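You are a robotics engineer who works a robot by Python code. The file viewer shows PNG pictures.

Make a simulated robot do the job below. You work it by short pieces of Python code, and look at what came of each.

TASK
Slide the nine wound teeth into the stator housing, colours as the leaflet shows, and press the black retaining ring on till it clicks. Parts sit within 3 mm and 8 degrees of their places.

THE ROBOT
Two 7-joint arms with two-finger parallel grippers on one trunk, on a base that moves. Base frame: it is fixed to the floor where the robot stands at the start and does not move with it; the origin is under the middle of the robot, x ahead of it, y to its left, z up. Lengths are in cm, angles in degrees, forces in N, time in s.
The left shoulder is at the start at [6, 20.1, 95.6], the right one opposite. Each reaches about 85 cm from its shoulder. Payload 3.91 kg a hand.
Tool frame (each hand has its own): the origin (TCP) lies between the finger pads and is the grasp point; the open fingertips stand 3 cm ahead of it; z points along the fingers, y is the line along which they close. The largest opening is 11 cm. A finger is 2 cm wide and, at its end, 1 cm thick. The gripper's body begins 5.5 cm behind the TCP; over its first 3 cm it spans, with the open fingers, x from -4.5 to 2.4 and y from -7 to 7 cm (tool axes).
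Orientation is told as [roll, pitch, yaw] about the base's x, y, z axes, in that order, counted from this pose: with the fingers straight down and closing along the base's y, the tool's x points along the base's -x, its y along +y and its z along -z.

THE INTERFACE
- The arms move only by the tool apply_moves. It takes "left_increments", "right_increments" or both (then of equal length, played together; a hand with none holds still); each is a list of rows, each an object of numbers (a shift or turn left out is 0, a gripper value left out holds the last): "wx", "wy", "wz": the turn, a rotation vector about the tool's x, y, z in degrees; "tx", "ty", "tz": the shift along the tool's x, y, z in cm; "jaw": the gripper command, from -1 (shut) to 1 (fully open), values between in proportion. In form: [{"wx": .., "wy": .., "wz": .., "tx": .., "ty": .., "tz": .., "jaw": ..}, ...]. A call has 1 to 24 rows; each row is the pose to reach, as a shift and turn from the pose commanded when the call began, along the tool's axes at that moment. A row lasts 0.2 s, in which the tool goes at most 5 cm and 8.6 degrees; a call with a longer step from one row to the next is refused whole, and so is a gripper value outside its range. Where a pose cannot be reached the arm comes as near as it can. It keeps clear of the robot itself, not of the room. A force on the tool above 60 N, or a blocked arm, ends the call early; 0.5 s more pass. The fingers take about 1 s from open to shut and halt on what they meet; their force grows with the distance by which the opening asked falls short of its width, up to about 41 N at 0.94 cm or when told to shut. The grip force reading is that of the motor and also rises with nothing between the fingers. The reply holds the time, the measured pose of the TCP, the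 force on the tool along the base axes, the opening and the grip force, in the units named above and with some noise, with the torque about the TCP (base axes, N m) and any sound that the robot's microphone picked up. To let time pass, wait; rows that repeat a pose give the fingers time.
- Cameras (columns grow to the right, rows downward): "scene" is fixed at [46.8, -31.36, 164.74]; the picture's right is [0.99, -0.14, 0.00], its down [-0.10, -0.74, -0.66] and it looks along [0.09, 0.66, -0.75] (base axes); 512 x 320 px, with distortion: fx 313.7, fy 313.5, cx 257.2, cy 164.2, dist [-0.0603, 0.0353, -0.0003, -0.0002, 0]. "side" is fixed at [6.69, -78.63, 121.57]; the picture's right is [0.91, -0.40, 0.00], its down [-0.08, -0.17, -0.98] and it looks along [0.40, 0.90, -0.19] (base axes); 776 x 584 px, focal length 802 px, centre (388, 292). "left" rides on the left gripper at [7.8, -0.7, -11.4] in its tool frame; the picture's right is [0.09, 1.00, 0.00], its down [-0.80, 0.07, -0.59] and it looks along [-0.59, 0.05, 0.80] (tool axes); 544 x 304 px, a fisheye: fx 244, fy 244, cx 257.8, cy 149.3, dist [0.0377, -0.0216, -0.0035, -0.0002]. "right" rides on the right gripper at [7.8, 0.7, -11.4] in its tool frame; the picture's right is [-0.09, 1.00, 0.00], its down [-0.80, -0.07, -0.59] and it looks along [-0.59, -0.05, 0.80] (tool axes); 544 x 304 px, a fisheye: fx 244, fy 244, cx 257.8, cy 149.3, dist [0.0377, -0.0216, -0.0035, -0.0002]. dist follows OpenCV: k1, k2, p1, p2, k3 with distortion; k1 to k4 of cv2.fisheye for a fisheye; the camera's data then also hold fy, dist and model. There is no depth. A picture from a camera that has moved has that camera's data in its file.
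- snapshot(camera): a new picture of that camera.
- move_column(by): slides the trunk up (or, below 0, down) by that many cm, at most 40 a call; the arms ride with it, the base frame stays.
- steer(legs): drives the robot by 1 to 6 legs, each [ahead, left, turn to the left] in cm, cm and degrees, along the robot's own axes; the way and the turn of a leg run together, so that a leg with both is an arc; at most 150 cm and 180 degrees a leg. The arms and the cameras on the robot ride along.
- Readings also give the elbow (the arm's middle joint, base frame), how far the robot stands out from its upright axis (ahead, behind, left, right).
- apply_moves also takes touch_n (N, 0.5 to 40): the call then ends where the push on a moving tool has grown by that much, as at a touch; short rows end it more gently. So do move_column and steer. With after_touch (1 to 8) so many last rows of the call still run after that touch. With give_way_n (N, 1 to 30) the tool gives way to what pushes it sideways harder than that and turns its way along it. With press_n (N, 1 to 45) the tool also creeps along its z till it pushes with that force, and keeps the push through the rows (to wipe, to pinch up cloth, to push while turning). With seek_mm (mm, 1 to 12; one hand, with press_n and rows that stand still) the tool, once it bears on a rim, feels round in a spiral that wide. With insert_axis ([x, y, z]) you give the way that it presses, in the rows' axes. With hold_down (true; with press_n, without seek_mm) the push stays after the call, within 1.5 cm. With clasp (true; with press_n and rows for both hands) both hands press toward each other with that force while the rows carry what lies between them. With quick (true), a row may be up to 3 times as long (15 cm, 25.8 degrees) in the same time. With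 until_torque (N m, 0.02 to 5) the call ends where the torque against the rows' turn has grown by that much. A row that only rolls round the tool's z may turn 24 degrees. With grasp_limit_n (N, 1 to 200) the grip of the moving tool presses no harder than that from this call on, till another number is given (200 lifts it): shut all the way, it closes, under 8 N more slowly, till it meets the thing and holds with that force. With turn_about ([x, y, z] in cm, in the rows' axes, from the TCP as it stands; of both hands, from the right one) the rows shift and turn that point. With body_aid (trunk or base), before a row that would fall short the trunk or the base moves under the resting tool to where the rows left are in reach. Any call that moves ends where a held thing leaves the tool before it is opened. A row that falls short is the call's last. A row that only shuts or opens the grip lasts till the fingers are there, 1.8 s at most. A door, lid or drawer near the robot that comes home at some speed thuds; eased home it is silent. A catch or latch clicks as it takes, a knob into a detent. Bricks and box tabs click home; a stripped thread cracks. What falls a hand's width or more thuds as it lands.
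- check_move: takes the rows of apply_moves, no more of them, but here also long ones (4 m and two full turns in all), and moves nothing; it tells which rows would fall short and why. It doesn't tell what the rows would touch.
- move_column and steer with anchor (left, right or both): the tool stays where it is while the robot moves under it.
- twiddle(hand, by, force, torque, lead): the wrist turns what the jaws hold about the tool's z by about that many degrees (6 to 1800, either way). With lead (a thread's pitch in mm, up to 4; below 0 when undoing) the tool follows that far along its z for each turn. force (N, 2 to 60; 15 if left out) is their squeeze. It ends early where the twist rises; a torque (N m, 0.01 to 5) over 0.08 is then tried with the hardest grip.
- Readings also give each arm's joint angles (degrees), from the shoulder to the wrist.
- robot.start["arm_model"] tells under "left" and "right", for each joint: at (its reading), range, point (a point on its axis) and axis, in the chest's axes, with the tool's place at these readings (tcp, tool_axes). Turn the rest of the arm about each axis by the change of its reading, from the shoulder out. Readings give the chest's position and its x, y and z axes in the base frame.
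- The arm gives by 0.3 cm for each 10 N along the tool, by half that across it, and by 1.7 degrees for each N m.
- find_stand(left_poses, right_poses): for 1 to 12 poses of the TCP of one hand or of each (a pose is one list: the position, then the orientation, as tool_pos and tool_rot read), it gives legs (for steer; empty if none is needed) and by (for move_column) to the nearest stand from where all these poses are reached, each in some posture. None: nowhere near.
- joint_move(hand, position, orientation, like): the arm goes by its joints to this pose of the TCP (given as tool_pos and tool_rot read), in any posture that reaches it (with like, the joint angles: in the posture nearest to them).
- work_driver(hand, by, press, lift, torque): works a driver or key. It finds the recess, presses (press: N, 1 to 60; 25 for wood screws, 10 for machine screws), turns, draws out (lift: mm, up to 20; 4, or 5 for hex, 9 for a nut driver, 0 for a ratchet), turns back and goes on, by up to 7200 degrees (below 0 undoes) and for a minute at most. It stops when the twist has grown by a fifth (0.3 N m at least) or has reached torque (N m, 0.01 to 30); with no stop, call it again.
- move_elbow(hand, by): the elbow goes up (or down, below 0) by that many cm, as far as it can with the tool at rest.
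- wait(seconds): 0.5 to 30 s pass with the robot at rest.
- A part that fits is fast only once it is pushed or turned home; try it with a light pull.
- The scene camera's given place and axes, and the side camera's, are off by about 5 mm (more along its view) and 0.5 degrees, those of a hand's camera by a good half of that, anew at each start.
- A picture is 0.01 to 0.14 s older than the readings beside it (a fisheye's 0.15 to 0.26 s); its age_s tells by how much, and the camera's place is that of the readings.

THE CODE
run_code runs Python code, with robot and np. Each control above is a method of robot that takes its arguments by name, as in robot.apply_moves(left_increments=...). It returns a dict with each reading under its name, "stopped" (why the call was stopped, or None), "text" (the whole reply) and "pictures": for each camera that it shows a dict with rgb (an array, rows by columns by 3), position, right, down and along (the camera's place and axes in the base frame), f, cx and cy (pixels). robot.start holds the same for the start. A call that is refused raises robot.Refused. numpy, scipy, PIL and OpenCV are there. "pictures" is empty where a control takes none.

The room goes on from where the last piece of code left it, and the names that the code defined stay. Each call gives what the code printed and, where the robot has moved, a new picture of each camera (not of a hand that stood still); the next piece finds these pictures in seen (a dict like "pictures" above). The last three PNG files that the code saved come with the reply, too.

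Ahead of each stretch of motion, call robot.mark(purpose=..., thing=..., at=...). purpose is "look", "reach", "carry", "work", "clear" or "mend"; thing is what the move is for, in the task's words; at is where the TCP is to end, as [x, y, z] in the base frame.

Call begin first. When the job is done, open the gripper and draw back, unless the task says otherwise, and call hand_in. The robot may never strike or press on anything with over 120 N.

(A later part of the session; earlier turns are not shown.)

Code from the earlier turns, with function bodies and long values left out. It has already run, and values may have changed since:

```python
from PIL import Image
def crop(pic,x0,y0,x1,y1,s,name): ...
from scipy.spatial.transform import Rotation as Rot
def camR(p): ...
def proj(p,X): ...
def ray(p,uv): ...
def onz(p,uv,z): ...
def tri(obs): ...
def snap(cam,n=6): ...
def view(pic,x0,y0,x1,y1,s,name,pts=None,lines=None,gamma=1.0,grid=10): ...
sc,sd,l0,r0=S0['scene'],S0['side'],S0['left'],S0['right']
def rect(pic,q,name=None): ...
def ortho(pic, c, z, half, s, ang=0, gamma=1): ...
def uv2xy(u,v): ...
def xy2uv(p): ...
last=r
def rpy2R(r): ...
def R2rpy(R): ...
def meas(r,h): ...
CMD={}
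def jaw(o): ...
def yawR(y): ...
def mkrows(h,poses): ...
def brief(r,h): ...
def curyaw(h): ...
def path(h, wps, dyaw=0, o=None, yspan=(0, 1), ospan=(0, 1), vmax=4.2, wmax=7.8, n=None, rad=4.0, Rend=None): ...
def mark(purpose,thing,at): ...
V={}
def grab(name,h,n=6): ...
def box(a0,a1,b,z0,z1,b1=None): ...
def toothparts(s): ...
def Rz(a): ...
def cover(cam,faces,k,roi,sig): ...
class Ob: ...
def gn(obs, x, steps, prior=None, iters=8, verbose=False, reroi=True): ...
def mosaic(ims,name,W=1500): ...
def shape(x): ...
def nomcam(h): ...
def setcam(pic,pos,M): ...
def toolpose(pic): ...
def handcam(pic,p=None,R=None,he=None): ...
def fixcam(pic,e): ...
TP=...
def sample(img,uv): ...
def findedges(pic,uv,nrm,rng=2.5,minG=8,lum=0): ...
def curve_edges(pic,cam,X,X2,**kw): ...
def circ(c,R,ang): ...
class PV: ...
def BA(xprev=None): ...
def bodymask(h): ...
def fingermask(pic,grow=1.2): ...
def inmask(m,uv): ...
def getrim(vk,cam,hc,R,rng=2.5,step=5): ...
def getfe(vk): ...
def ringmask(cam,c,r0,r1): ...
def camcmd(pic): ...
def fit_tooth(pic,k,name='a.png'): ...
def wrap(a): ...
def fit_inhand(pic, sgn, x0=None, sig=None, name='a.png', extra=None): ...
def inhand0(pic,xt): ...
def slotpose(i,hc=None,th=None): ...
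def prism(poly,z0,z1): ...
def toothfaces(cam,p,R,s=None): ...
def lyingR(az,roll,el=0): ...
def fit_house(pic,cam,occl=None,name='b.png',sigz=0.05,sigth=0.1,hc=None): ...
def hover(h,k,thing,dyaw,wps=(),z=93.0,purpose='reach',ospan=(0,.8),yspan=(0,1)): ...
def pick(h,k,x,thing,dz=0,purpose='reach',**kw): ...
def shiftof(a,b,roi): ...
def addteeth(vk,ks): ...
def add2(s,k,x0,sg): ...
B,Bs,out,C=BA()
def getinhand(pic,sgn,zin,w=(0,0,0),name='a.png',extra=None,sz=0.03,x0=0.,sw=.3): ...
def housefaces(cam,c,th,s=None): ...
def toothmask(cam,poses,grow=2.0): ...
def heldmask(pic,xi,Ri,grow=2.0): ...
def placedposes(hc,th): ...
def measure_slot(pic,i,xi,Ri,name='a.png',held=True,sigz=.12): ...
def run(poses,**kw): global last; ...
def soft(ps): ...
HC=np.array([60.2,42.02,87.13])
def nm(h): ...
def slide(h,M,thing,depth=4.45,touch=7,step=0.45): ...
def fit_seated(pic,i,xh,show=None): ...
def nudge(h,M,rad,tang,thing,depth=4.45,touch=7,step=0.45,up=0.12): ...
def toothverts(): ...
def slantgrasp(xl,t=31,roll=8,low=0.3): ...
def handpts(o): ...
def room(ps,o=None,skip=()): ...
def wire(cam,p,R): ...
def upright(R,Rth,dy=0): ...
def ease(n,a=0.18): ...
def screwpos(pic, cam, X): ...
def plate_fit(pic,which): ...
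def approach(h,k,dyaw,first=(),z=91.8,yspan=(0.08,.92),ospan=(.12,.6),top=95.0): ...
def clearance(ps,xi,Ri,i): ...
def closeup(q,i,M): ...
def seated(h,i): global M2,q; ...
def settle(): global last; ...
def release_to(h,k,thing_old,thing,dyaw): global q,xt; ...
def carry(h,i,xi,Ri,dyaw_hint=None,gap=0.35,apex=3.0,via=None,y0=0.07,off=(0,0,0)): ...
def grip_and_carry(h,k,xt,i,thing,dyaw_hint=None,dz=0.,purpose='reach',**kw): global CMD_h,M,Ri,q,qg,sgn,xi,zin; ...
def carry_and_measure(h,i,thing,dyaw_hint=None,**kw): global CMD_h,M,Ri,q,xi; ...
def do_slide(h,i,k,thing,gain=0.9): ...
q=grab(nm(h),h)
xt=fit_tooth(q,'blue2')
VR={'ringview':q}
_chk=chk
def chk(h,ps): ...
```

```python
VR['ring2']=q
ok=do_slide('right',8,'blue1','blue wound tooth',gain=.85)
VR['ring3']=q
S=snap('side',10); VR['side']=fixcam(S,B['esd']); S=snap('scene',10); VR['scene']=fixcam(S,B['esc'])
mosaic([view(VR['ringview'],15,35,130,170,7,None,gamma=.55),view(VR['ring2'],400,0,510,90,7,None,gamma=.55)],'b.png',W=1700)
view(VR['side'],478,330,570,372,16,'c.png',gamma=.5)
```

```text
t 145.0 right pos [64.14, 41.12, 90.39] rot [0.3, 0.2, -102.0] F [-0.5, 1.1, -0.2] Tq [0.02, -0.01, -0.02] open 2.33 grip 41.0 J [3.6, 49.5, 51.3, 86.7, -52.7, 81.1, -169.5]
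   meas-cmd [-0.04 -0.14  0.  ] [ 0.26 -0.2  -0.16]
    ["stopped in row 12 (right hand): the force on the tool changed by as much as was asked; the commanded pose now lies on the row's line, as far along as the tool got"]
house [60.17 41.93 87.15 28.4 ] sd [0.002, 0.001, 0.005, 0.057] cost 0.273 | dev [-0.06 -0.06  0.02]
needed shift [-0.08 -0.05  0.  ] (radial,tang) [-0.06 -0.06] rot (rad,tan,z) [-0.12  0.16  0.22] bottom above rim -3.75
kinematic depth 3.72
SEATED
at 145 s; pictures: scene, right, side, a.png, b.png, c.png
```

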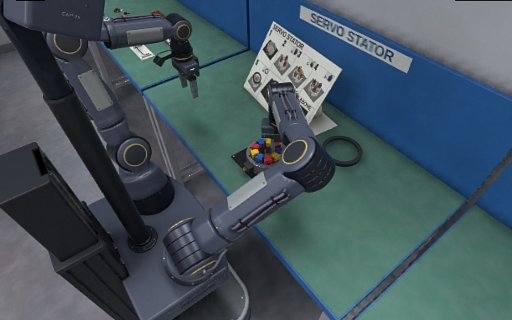

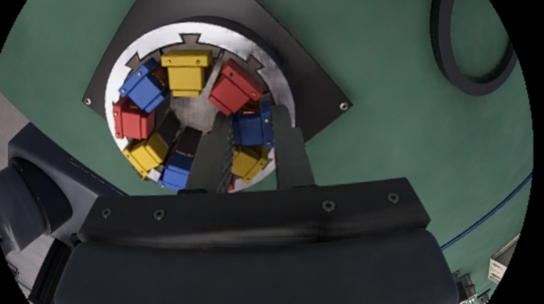

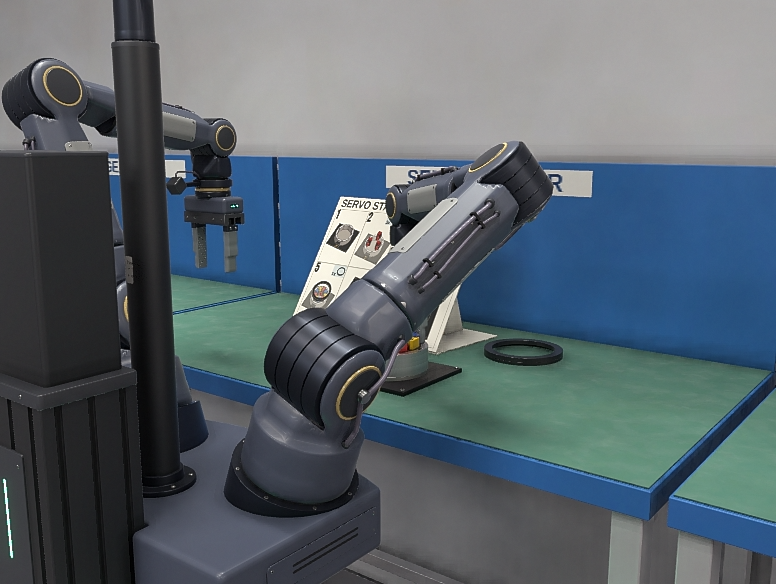

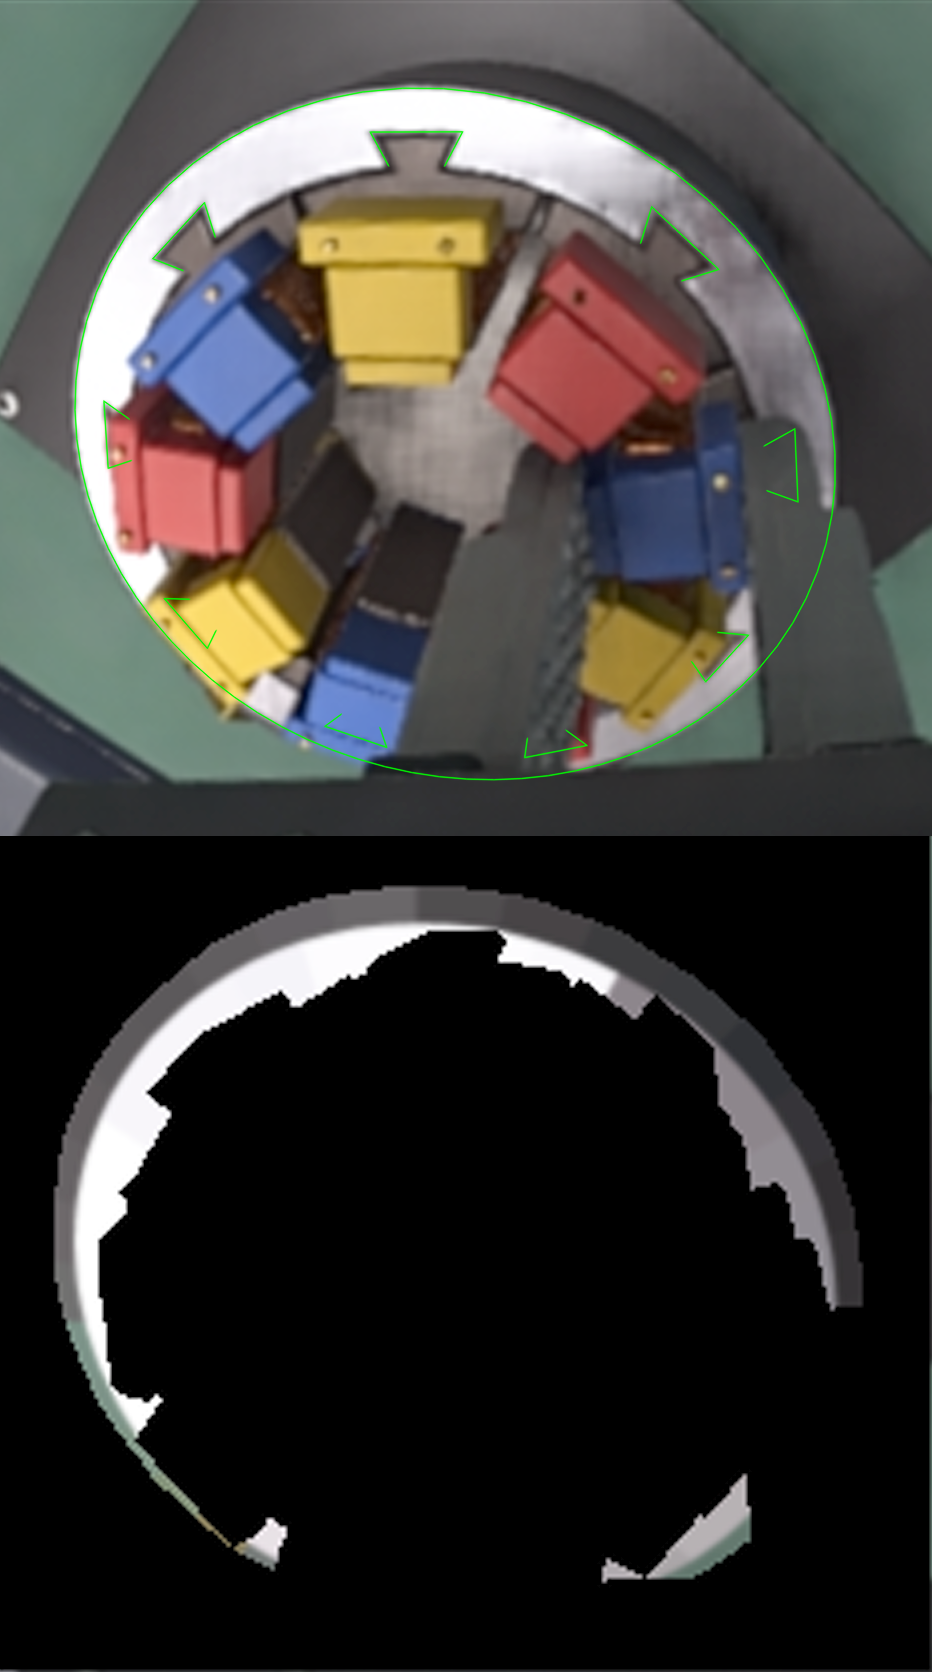

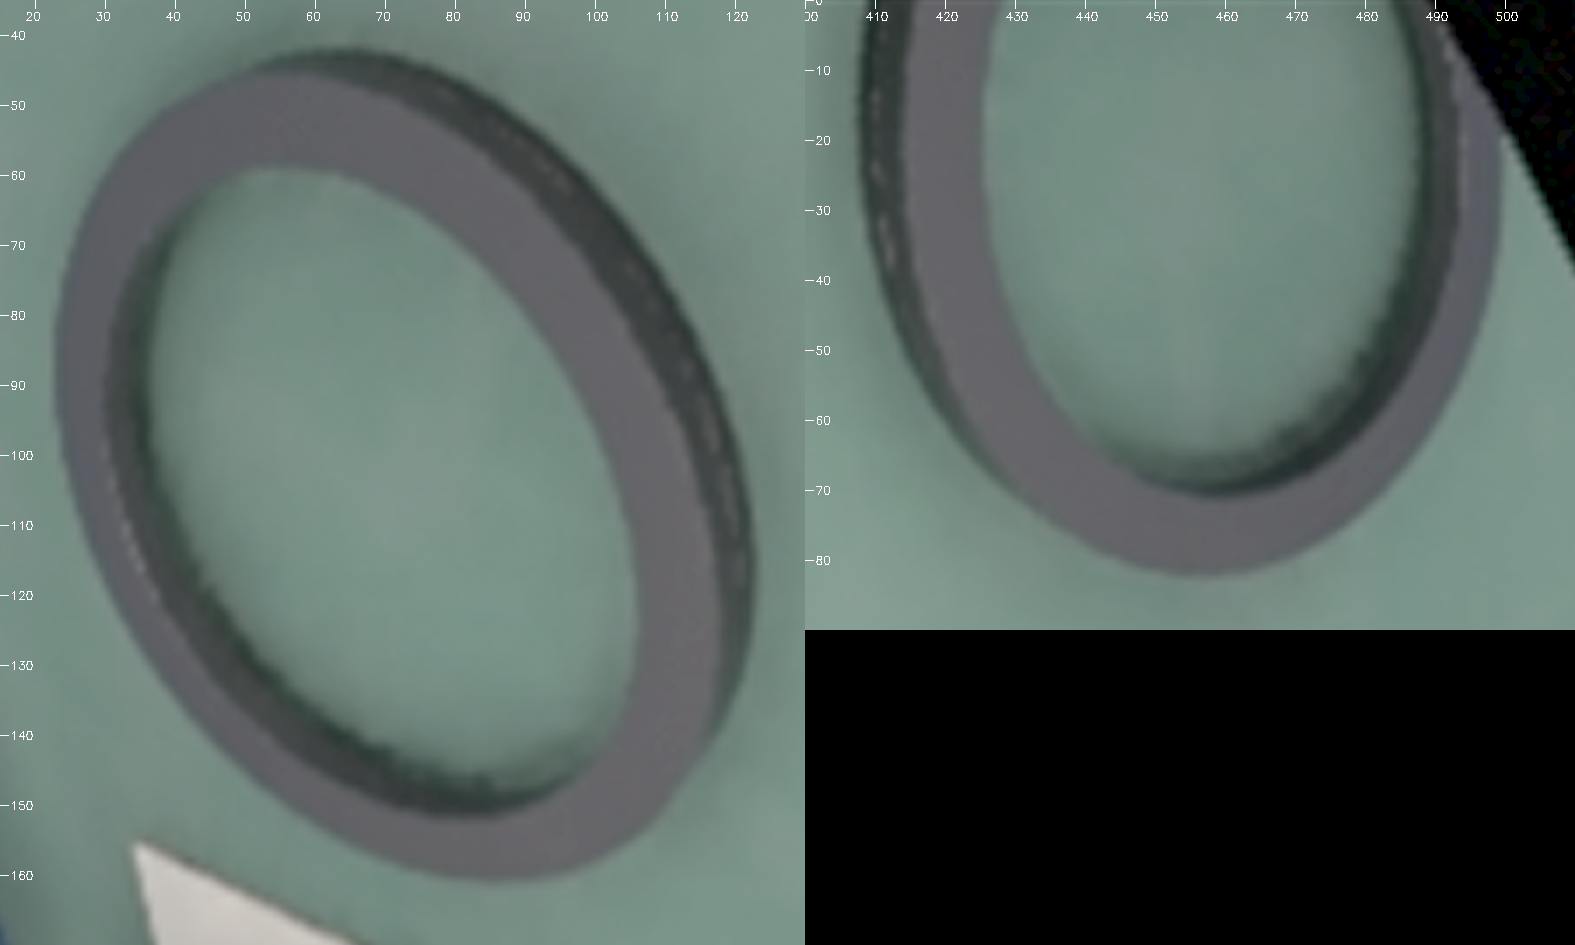

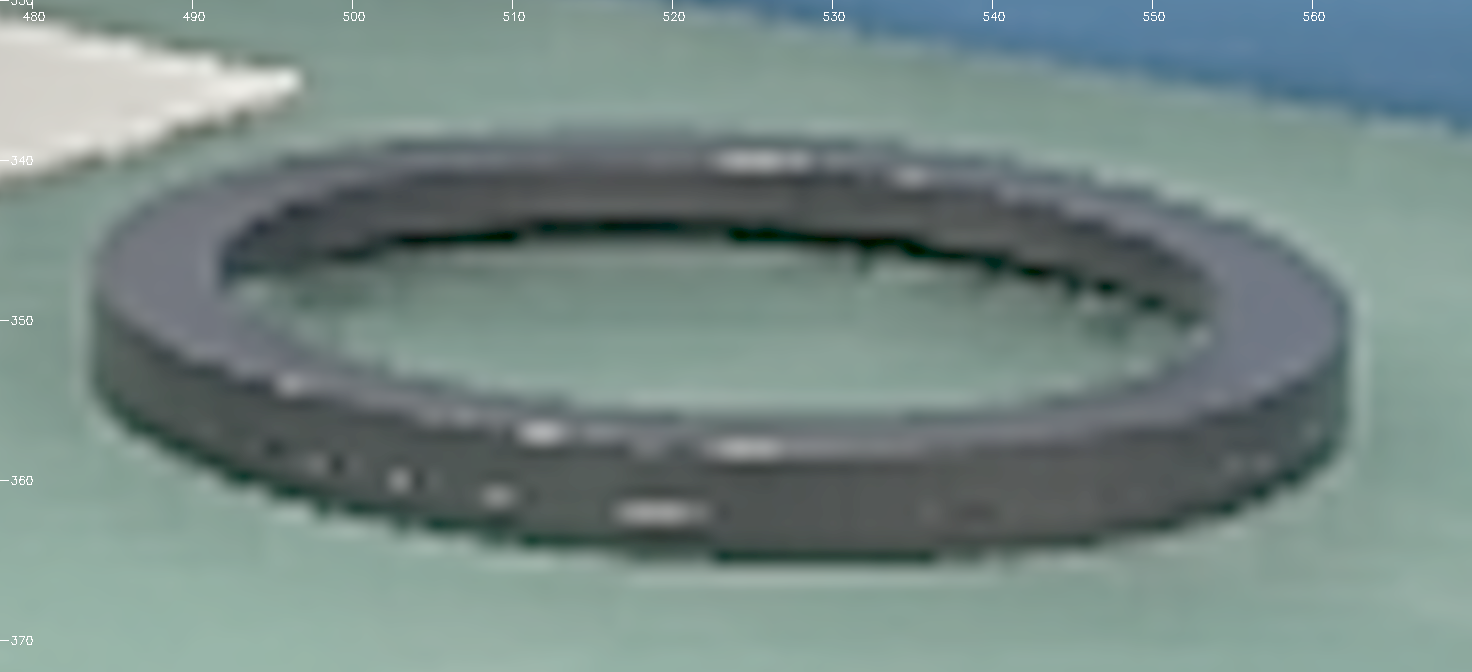

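```python
RG=dict(Ro=7.15,Ri=5.65,Hh=1.25,Hf=0.8)
def ringfaces(cam,c,Rm=np.eye(3),s=None):
    s=s or RG; c=np.array(c,float); cp=Rm.T@(cam['position']-c); W=lambda Q:np.array(Q)@Rm.T+c; F=[]; ang=np.arange(0,361,5.)
    I=circ([0,0,0],s['Ri'],ang); O=circ([0,0,0],s['Ro'],ang); dz=lambda z:np.array([0,0,-z])
    for i in range(72):
        m=(I[i]+I[i+1])/2
        if (cp-m)[:2]@m[:2]<0: F.append((W([I[i],I[i+1],I[i+1]+dz(s['Hf']),I[i]+dz(s['Hf'])]),1+i//6))
    for i in range(72):
        m=(O[i]+O[i+1])/2
        if (cp-m)[:2]@m[:2]>0: F.append((W([O[i],O[i+1],O[i+1]+dz(s['Hh']),O[i]+dz(s['Hh'])]),13+i//6))
    for j in range(8): F.append((W(np.vstack([O[9*j:9*j+10],I[9*j:9*j+10][::-1]])),25+j))
    return F,33
rk=list(RG); x=np.r_[87.4,42.3,83.25,[RG[k] for k in rk],np.zeros(8)]; obs=[]
for j,(k,cam,s_,m) in enumerate([('rv',handcam(VR['ringview']),.65,bodymask('right')),('r2',handcam(VR['ring2']),.65,bodymask('right')),('r3',handcam(VR['ring3']),.65,bodymask('right')),('sd',VR['side'],.45,None)]):
    obs.append((Ob(cam,lambda x,cam=cam,j=j:ringfaces(cam,x[:3]+np.r_[x[7+2*j:9+2*j],0],s=dict(zip(rk,x[3:7]))),x,sig=s_,mask=m),list(range(7))+[7+2*j,8+2*j]))
x,sg=gn(obs,x,[.05]*15,prior=(x.copy(),np.array([1,1,.5,.3,.3,.3,.3]+[.02]*8)),iters=25); print(x,sg)
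mosaic([o.show(x,5) for o,i in obs],'a.png',W=1700); xr=x.copy()
uv=proj(VR['side'],[[52.5,37.9,85]]); view(sd,340,335,400,390,16,'b.png',gamma=.6)
print(tri([(handcam(V['r2']),(383.5,145.3)),(C['sd'],(365,361.5))]))
```

```text
[88.   42.92 83.36  7.2   5.77  1.32  1.28 -0.04 -0.    0.    0.03  0.03 -0.02  0.01 -0.01] [0.01 0.01 0.01 0.01 0.01 0.01 0.01 0.01 0.01 0.01 0.01 0.01 0.01 0.01 0.02]
(array([53.58, 36.15, 86.37]), [array([-0.17, -0.04]), array([-0.09, -0.06])])
at 145 s; pictures: a.png, b.png
```

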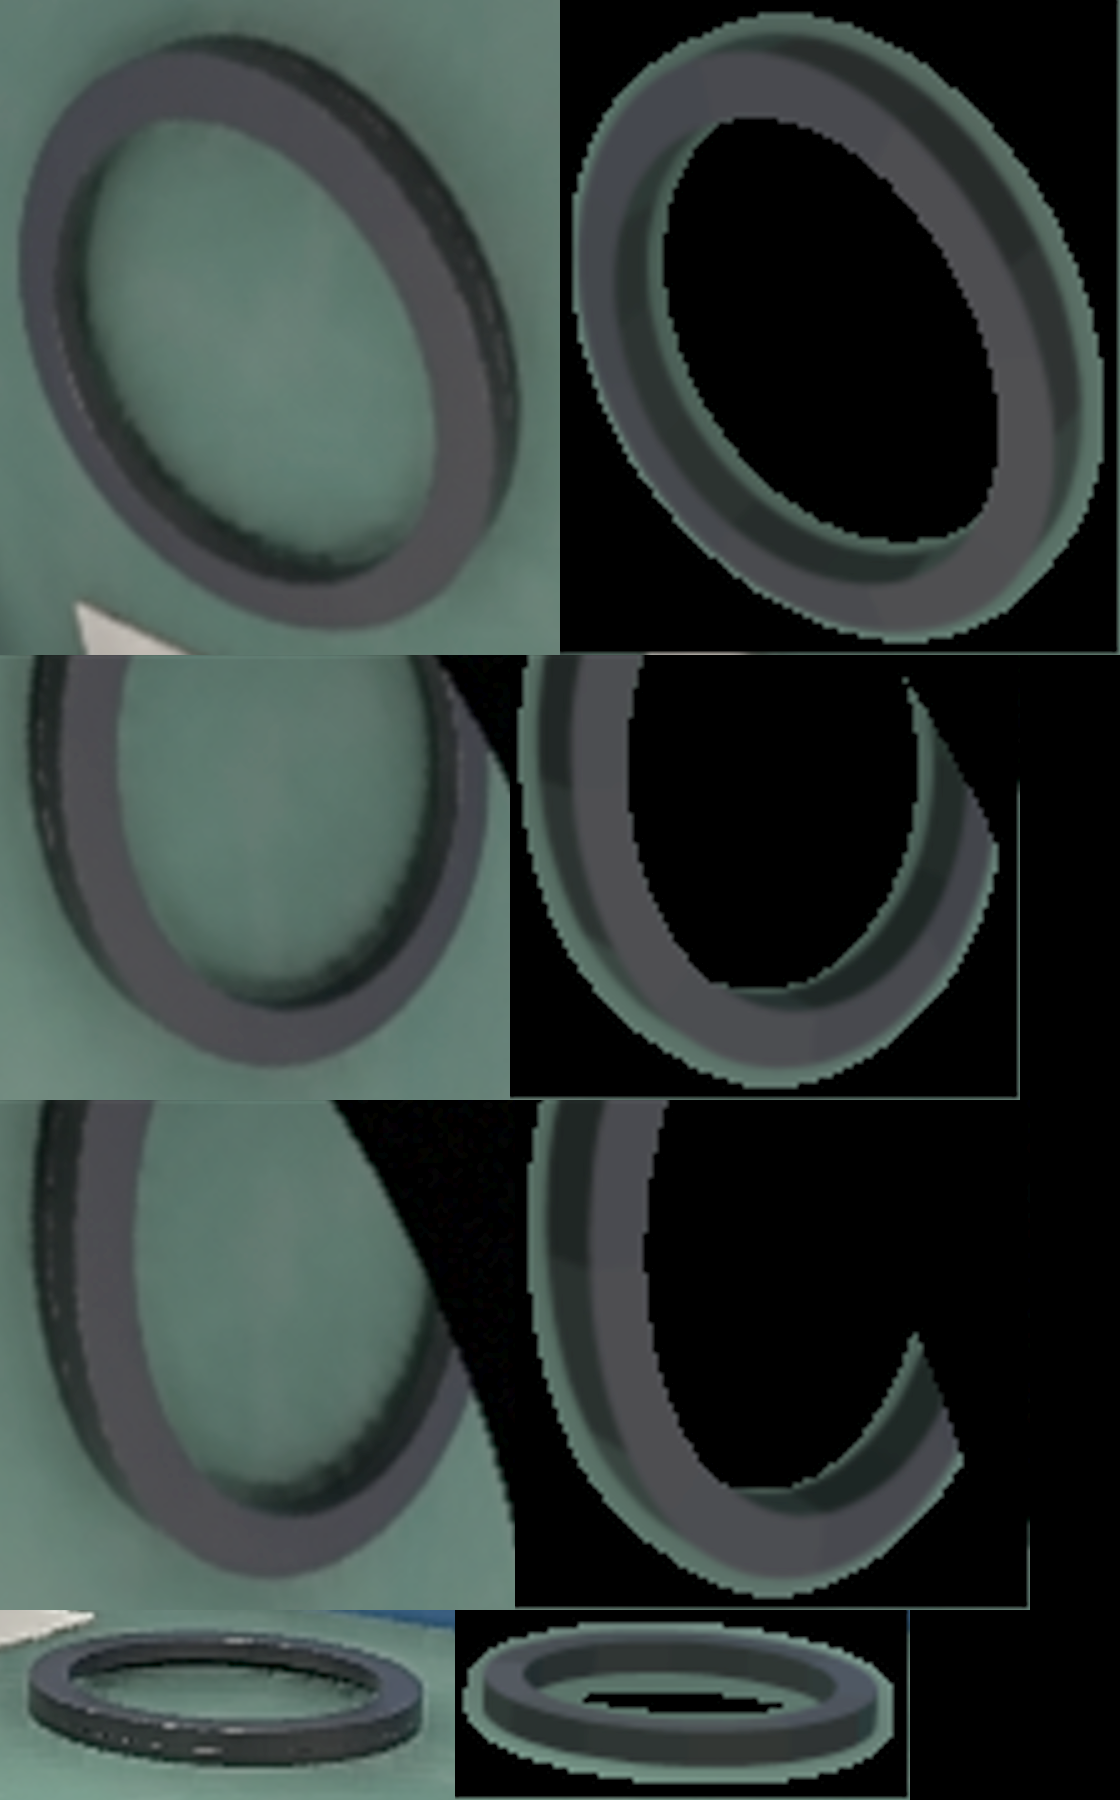

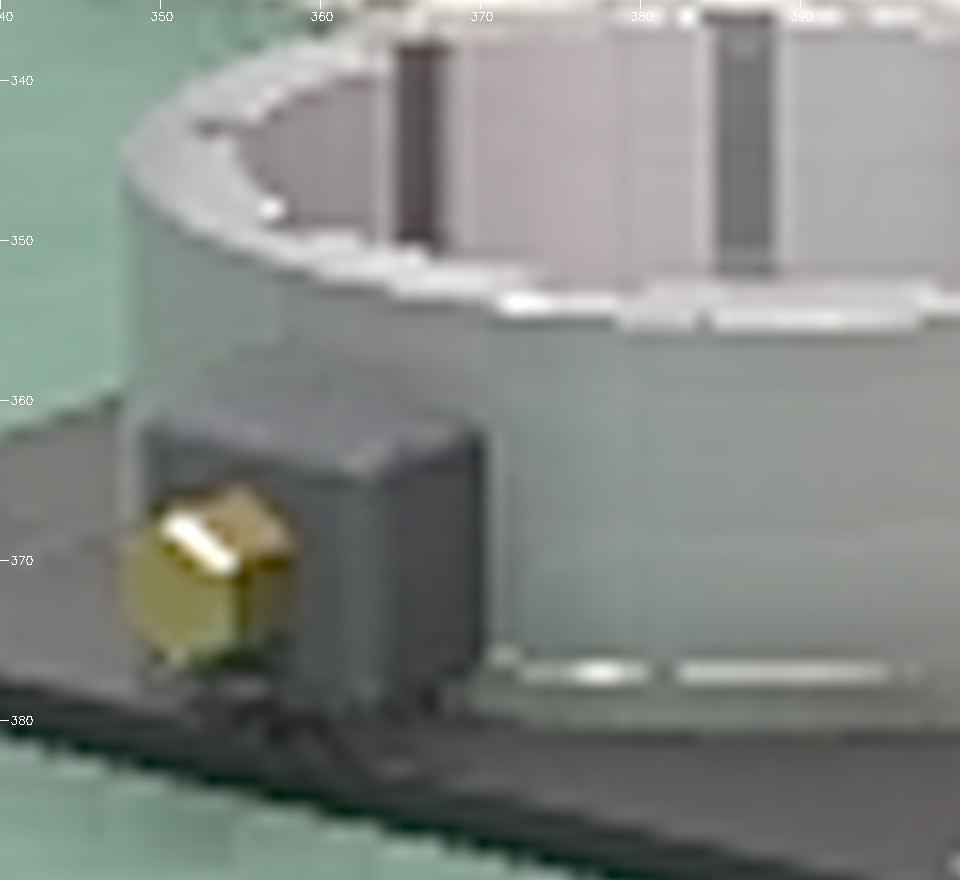

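```python
RG.update(Ro=7.2,Ri=5.77,Hh=1.33,Hf=1.1); RC=xr[:3].copy()
h='right'; thg=248; RGRIP=6.44
gp=RC+Rz(thg)@[RGRIP,0,0]; tgt=np.r_[gp[:2],RC[2]+1.5+3]; c=CMD[h]; p0=c['p'].copy(); dy=wrap(thg-90-curyaw(h)); print(dy,tgt)
ps=path(h,[np.r_[p0[:2],95.0],np.r_[tgt[:2]-0.25*(tgt-p0)[:2],94.5],np.r_[tgt[:2],91.5],tgt+[0,0,.3]],dyaw=dy,o=3.6,ospan=(.2,.6),yspan=(.1,.93),rad=4,wmax=8.4)
ps=[(p,R,3.3 if o is None else o) for p,R,o in ps]+[(tgt,ps[-1][1],3.6)]
print(len(ps),chk(h,ps),room(ps[4:],3.6))
mark('clear','blue wound tooth',p0+[0,0,4]); r=run({h:[(p0,c['R'],3.3)]})
if r['right_opening']>2.9:
    mark('reach','black retaining ring',tgt); r=run({h:ps}); settle(); q=grab(nm(h),h)
    cam=camcmd(q); x=RC.copy(); o=Ob(cam,lambda x:ringfaces(cam,x[:3]),x,sig=.65,mask=fingermask(q,2))
    x,sg=gn([(o,[0,1,2])],x,[.03]*3,prior=(x.copy(),np.array([.5,.5,.2])),iters=12); print(x,RC,toolpose(q)[0]-q['cmd'][0]); Image.fromarray(o.show(x,4)).save('a.png'); xrg=x.copy()
```

```text
-100.16484711477892 [85.59 36.95 87.86]
19 every row is in reach {'house': 2.9, 'table': 2.9}
t 145.8 right pos [64.12, 41.21, 90.26] rot [0.3, 0.1, -102.0] F [0.2, -0.7, -0.7] Tq [0.02, -0.01, 0.02] open 3.32 grip 0.0 J [3.5, 49.5, 51.4, 86.7, -52.7, 81.2, -169.5]
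   meas-cmd [-0.06 -0.05 -0.13] [ 0.16 -0.18 -0.16]
    {'left_mean force': [-0.02, -0.07, 0.07], 'right_mean force': [0.37, 0.21, -0.22]}
t 150.0 right pos [85.5, 36.92, 87.64] rot [-0.1, 0.1, 158.0] F [0.0, -0.3, 0.4] Tq [-0.02, 0.01, 0.02] open 3.53 grip 0.1 J [4.3, 59.3, 31.3, 48.3, -46.3, 84.8, -107.5]
   meas-cmd [-0.09 -0.03 -0.22] [ 0.06 -0.13  0.  ]
[88.22 42.98 83.44] [88.   42.92 83.36] [-0.14 -0.03 -0.11]
at 151 s; pictures: scene, right, side, a.png
```

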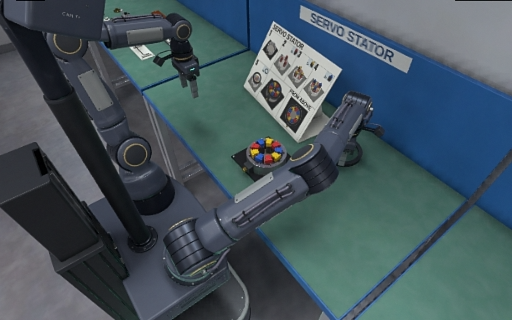

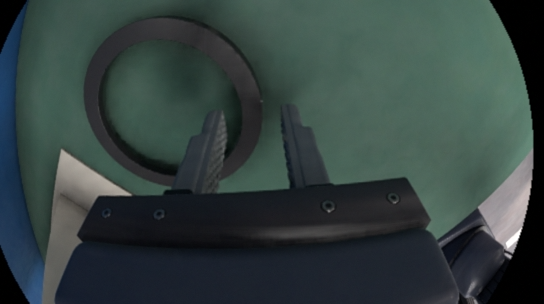

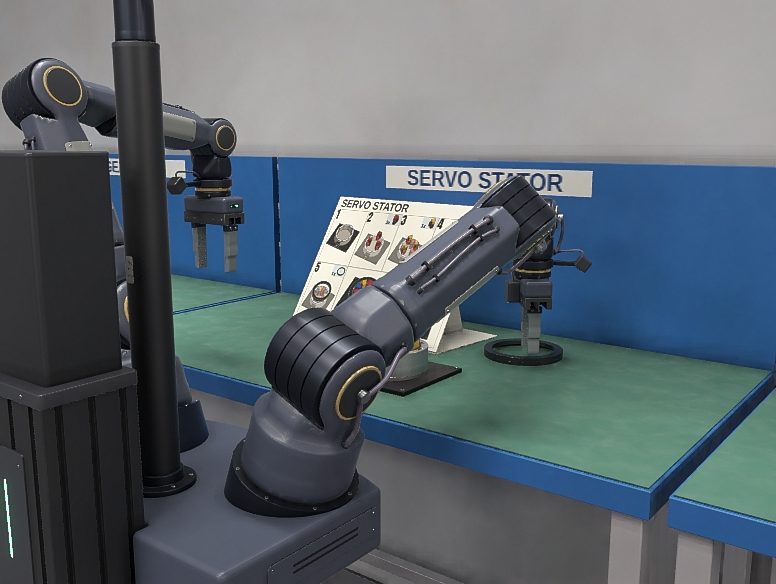

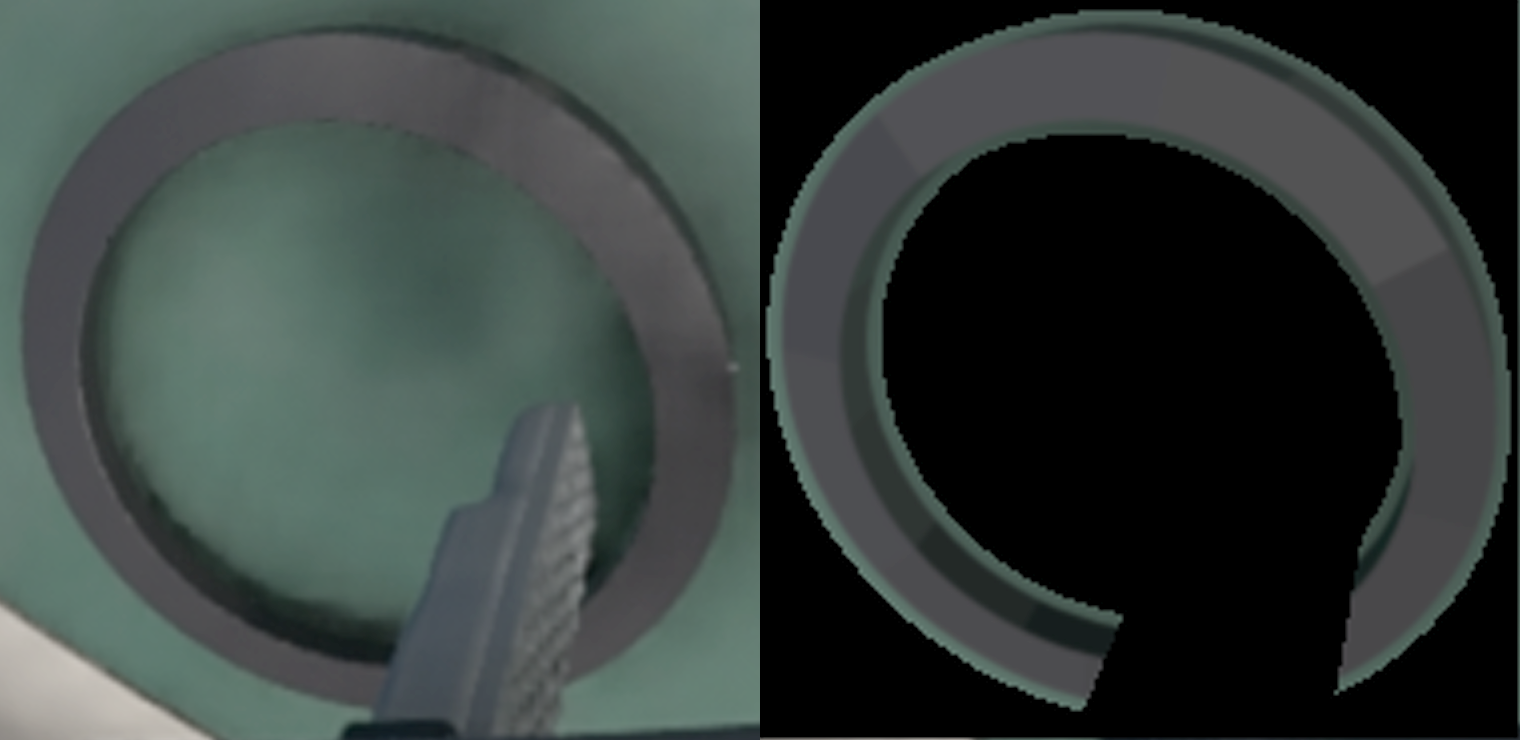

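```python
c=CMD[h]; gp=xrg+Rz(thg)@[RGRIP,0,0]; tgt=np.r_[gp[:2],xrg[2]-0.74+2.97]; p0=c['p'].copy()
ps=[(np.r_[p0[:2]+(tgt-p0)[:2]*min(1,2*f),p0[2]+(tgt-p0)[2]*f],c['R'],None) for f in(.25,.7,.97)]+[(tgt,c['R'],None),(tgt,c['R'],0.0)]
mark('reach','black retaining ring',tgt); r=run({h:ps}); qg=q=grab(nm(h),h)
def fit_ring_inhand(q,x0,sig,name='a.png',extra=None):
    cam0=handcam(q,np.zeros(3),np.eye(3)); Rb=np.diag([1.,-1,-1]); m=fingermask(q,2)
    if extra is not None: m=m*extra
    Rm=lambda x:Rot.from_rotvec([x[3],x[4],0],degrees=True).as_matrix()@Rb
    x=np.array(x0,float); o=Ob(cam0,lambda x:ringfaces(cam0,x[:3],Rm(x)),x,sig=.65,mask=m)
    x,sg=gn([(o,list(range(5)))],x,[.03]*3+[.3]*2,prior=(x.copy(),np.array(sig)),iters=14); print('ring in hand',x,sg.round(3).tolist(),round(o.solve(x),3))
    if name: Image.fromarray(o.show(x,4)).save(name)
    return x,Rm(x)
xg,Rrg=fit_ring_inhand(q,[0,-RGRIP,2.23,0,0],[.3,.2,.2,1,1])
S=snap('side',8); sdC=fixcam(S,B['esd']); view(sdC,478,315,570,372,14,'b.png',gamma=.6)
```

```text
t 152.2 right pos [85.58, 36.93, 85.59] rot [0.0, 0.1, 158.1] F [0.4, -0.7, 0.5] Tq [0.05, 0.01, -0.02] open 1.45 grip 40.9 J [5.1, 60.7, 30.7, 49.3, -46.6, 82.5, -107.4]
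   meas-cmd [-0.22 -0.08 -0.08] [-0.04 -0.09  0.1 ]
ring in hand [ 0.01 -6.48  2.43  0.82  0.53] [0.007, 0.01, 0.017, 0.126, 0.12] 0.196
at 152 s; pictures: scene, right, side, a.png, b.png
```

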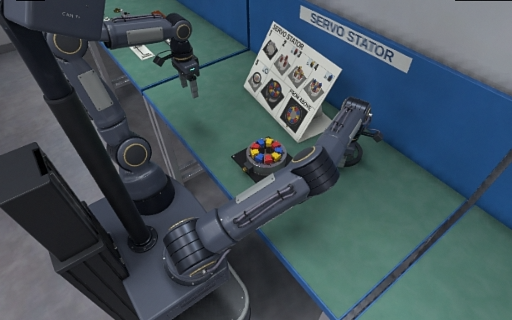

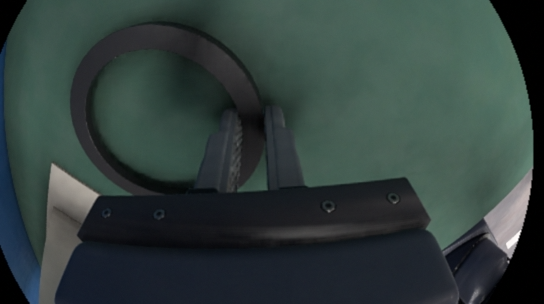

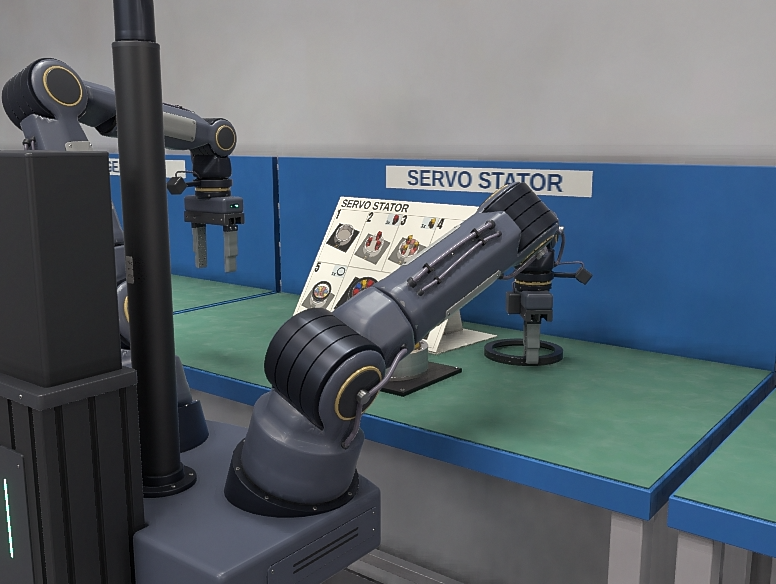

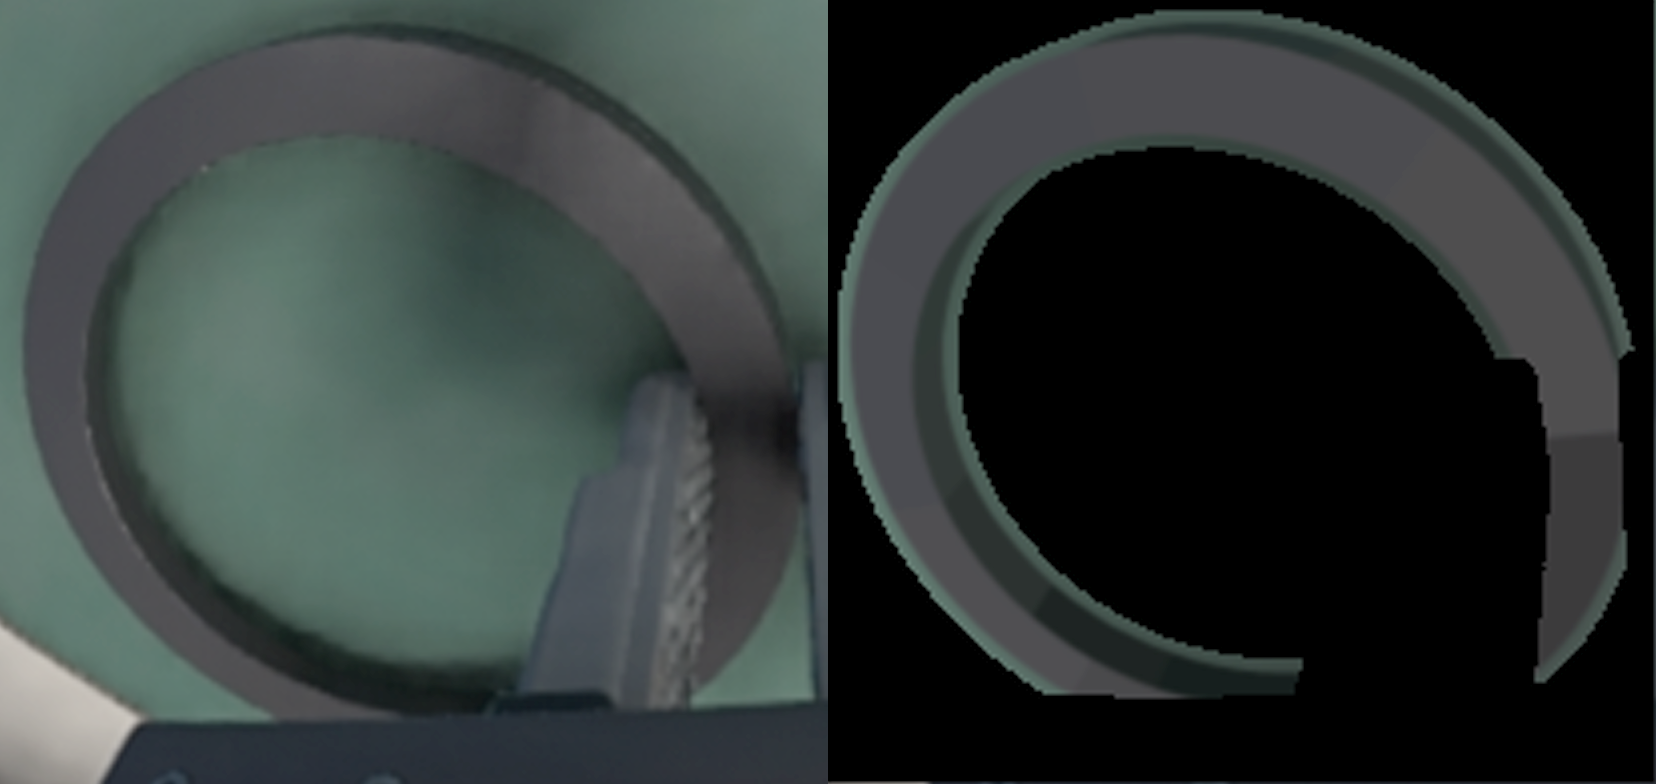

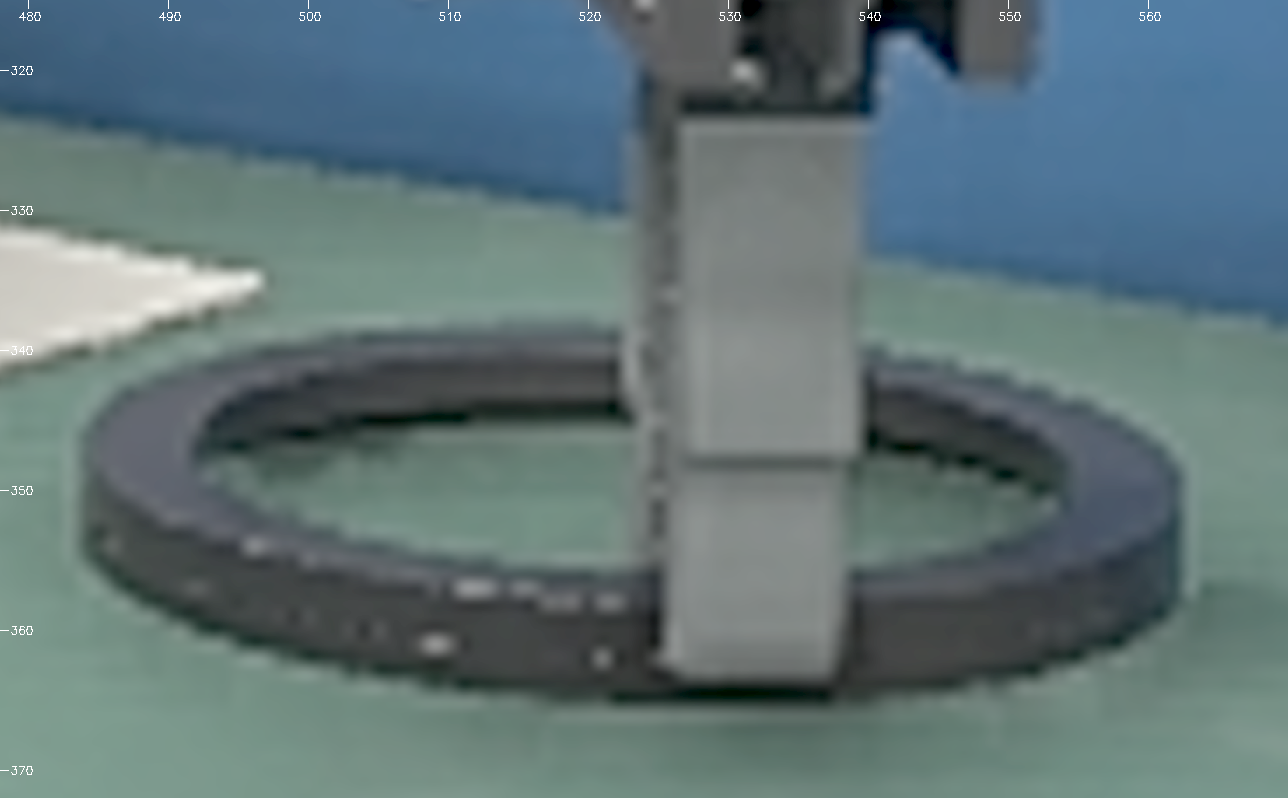

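```python
# calibrate the ring's look in this view, while it still lies flat on the bench
p,R=toolpose(q); cam0=handcam(q,np.zeros(3),np.eye(3)); Rflat=R.T@np.diag([1.,1,1]); m=fingermask(q,2)
w0=Rot.from_matrix(R.T@yawR(R2rpy(R)[2])).as_rotvec(degrees=True); print('table tilt in tool',w0,'z by kinematics',p[2]-83.34)
Rm0=Rot.from_rotvec([w0[0],w0[1],0],degrees=True).as_matrix()@np.diag([1.,-1,-1])
x=np.r_[0,-RGRIP,2.27,[RG[k] for k in rk]]; o=Ob(cam0,lambda x:ringfaces(cam0,x[:3],Rm0,dict(zip(rk,x[3:]))),x,sig=.65,mask=m)
x,sg=gn([(o,list(range(7)))],x,[.03]*7,prior=(x.copy(),np.array([.3,.2,.03,.05,.05,.1,.2])),iters=14); print(x,sg)
RG.update(dict(zip(rk,x[3:]))); xg=np.r_[x[:3],w0[:2]]; xg0=xg.copy()
xfree0,_=fit_ring_inhand(q,xg,[.3,.2,.2,1,1],name=None)
c=CMD[h]; Rt=c['R']; tgt=np.r_[HC[:2],90.05]-Rt@xg[:3]+[0.08,0.08,0]; p0=c['p'].copy(); zt=94.6
mid=(p0+tgt)/2+[0,-1.5,0]
ps=path(h,[np.r_[p0[:2],zt],np.r_[mid[:2],zt+.2],np.r_[tgt[:2]+[1.5,0],zt],np.r_[tgt[:2],zt-.5]],rad=5,vmax=2.6)+[(tgt+[0,0,z],Rt,0) for z in(1.1,.5,.12,0)]
ps=[(a,b,0.0) for a,b,_ in ps]; print(len(ps),tgt,chk(h,ps))
for a,b,_ in ps: cc=a+b@xg[:3]; print(np.round(cc,1),round(np.linalg.norm(cc[:2]-HC[:2]),1),end=' | ')
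```

```text
table tilt in tool [ 0.01 -0.14 -0.  ] z by kinematics 2.23314717762716
[ 0.06 -6.44  2.27  7.17  5.76  1.3   1.29] [0.01 0.01 0.02 0.01 0.01 0.04 0.01]
ring in hand [ 0.03 -6.46  2.38  1.07 -0.01] [0.007, 0.009, 0.017, 0.13, 0.111] 0.184
21 [57.81 36.15 92.32] every row is in reach
[88.3 43.  83.8] 28.1 | [88.3 43.  85.1] 28.1 | [88.3 43.  87.2] 28.1 | [88.  42.9 89.7] 27.8 | [86.5 42.7 91.6] 26.3 | [84.1 42.4 92.4] 23.9 | [81.6 42.  92.4] 21.4 | [79.1 41.7 92.5] 18.9 | [76.6 41.4 92.5] 16.4 | [74.  41.3 92.5] 13.9 | [71.5 41.3 92.5] 11.3 | [69.  41.5 92.4] 8.8 | [66.5 41.7 92.4] 6.3 | [63.9 41.9 92.3] 3.7 | [61.9 42.1 92.2] 1.7 | [60.7 42.1 92. ] 0.5 | [60.3 42.1 91.8] 0.1 | [60.3 42.1 91.1] 0.1 | [60.3 42.1 90.6] 0.1 | [60.3 42.1 90.2] 0.1 | [60.3 42.1 90. ] 0.1 |
at 152 s; pictures: scene, side
```

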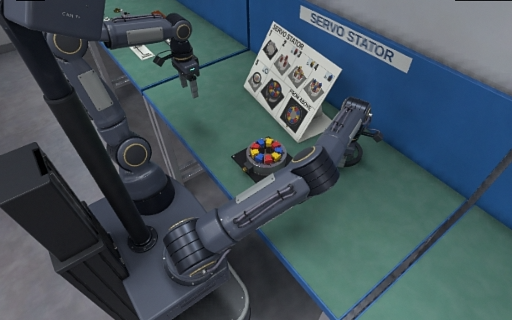

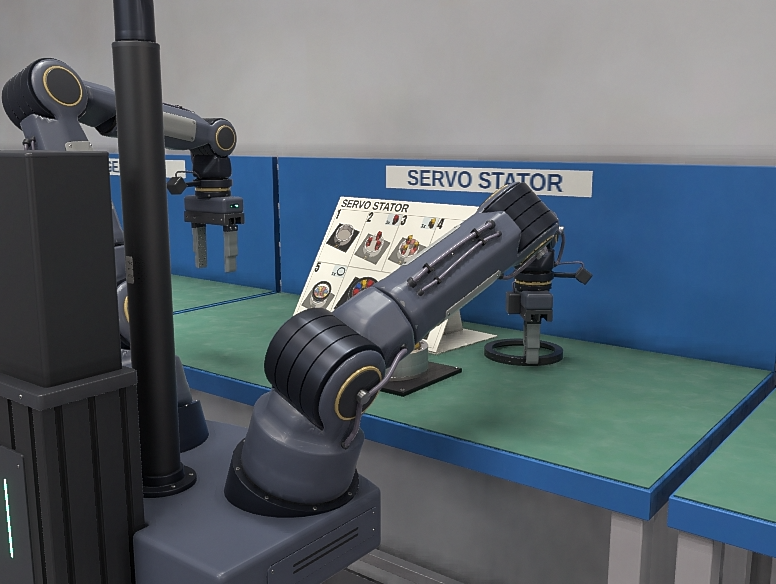

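```python
print(CMD['right']['p'] if isinstance(CMD['right'],dict) else CMD['right'])
print(tgt)
for p in ps: print(np.round(p[0],2), round(curyaw(p[1]),1) if False else '', p[2])
```

```text
[85.8  37.01 85.67]
[57.81 36.15 92.32]
[85.8  37.01 86.1 ]  0.0
[85.8  37.01 87.35]  0.0
[85.8  37.01 89.43]  0.0
[85.54 36.98 91.93]  0.0
[84.04 36.77 93.89]  0.0
[81.65 36.44 94.62]  0.0
[79.14 36.09 94.7 ]  0.0
[76.63 35.75 94.73]  0.0
[74.11 35.48 94.76]  0.0
[71.58 35.35 94.76]  0.0
[69.04 35.37 94.75]  0.0
[66.51 35.53 94.72]  0.0
[63.98 35.75 94.67]  0.0
[61.46 35.96 94.61]  0.0
[59.4  36.11 94.49]  0.0
[58.2  36.15 94.23]  0.0
[57.81 36.15 94.1 ]  0.0
[57.81 36.15 93.42]  0.0
[57.81 36.15 92.82]  0.0
[57.81 36.15 92.44]  0.0
[57.81 36.15 92.32]  0.0
at 152 s; pictures: none, as the robot has not moved
```

```python
mark('carry','black retaining ring',tgt)
r=run({'right':ps}); settle()
q=grab(nm('right'),'right')
xr,Rr=fit_ring_inhand(q,xfree0,[.5,.5,.5,5,5],'a.png')
print(xfree0, xg0)
```

```text
t 156.7 right pos [57.52, 36.0, 92.17] rot [0.1, 0.1, 158.0] F [0.4, 0.7, -1.4] Tq [-0.04, 0.02, -0.04] open 1.45 grip 40.6 J [-3.5, 31.5, 38.6, 102.7, -36.7, 70.8, -71.2]
   meas-cmd [-0.29 -0.15 -0.15] [-0.13 -0.06 -0.  ]
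ring in hand [-0.   -6.46  2.29  0.66 -1.68] [0.006, 0.006, 0.011, 0.104, 0.109] 0.407
[ 0.03 -6.46  2.38  1.07 -0.01] [ 0.06 -6.44  2.27  0.01 -0.14]
at 157 s; pictures: scene, right, side, a.png
```

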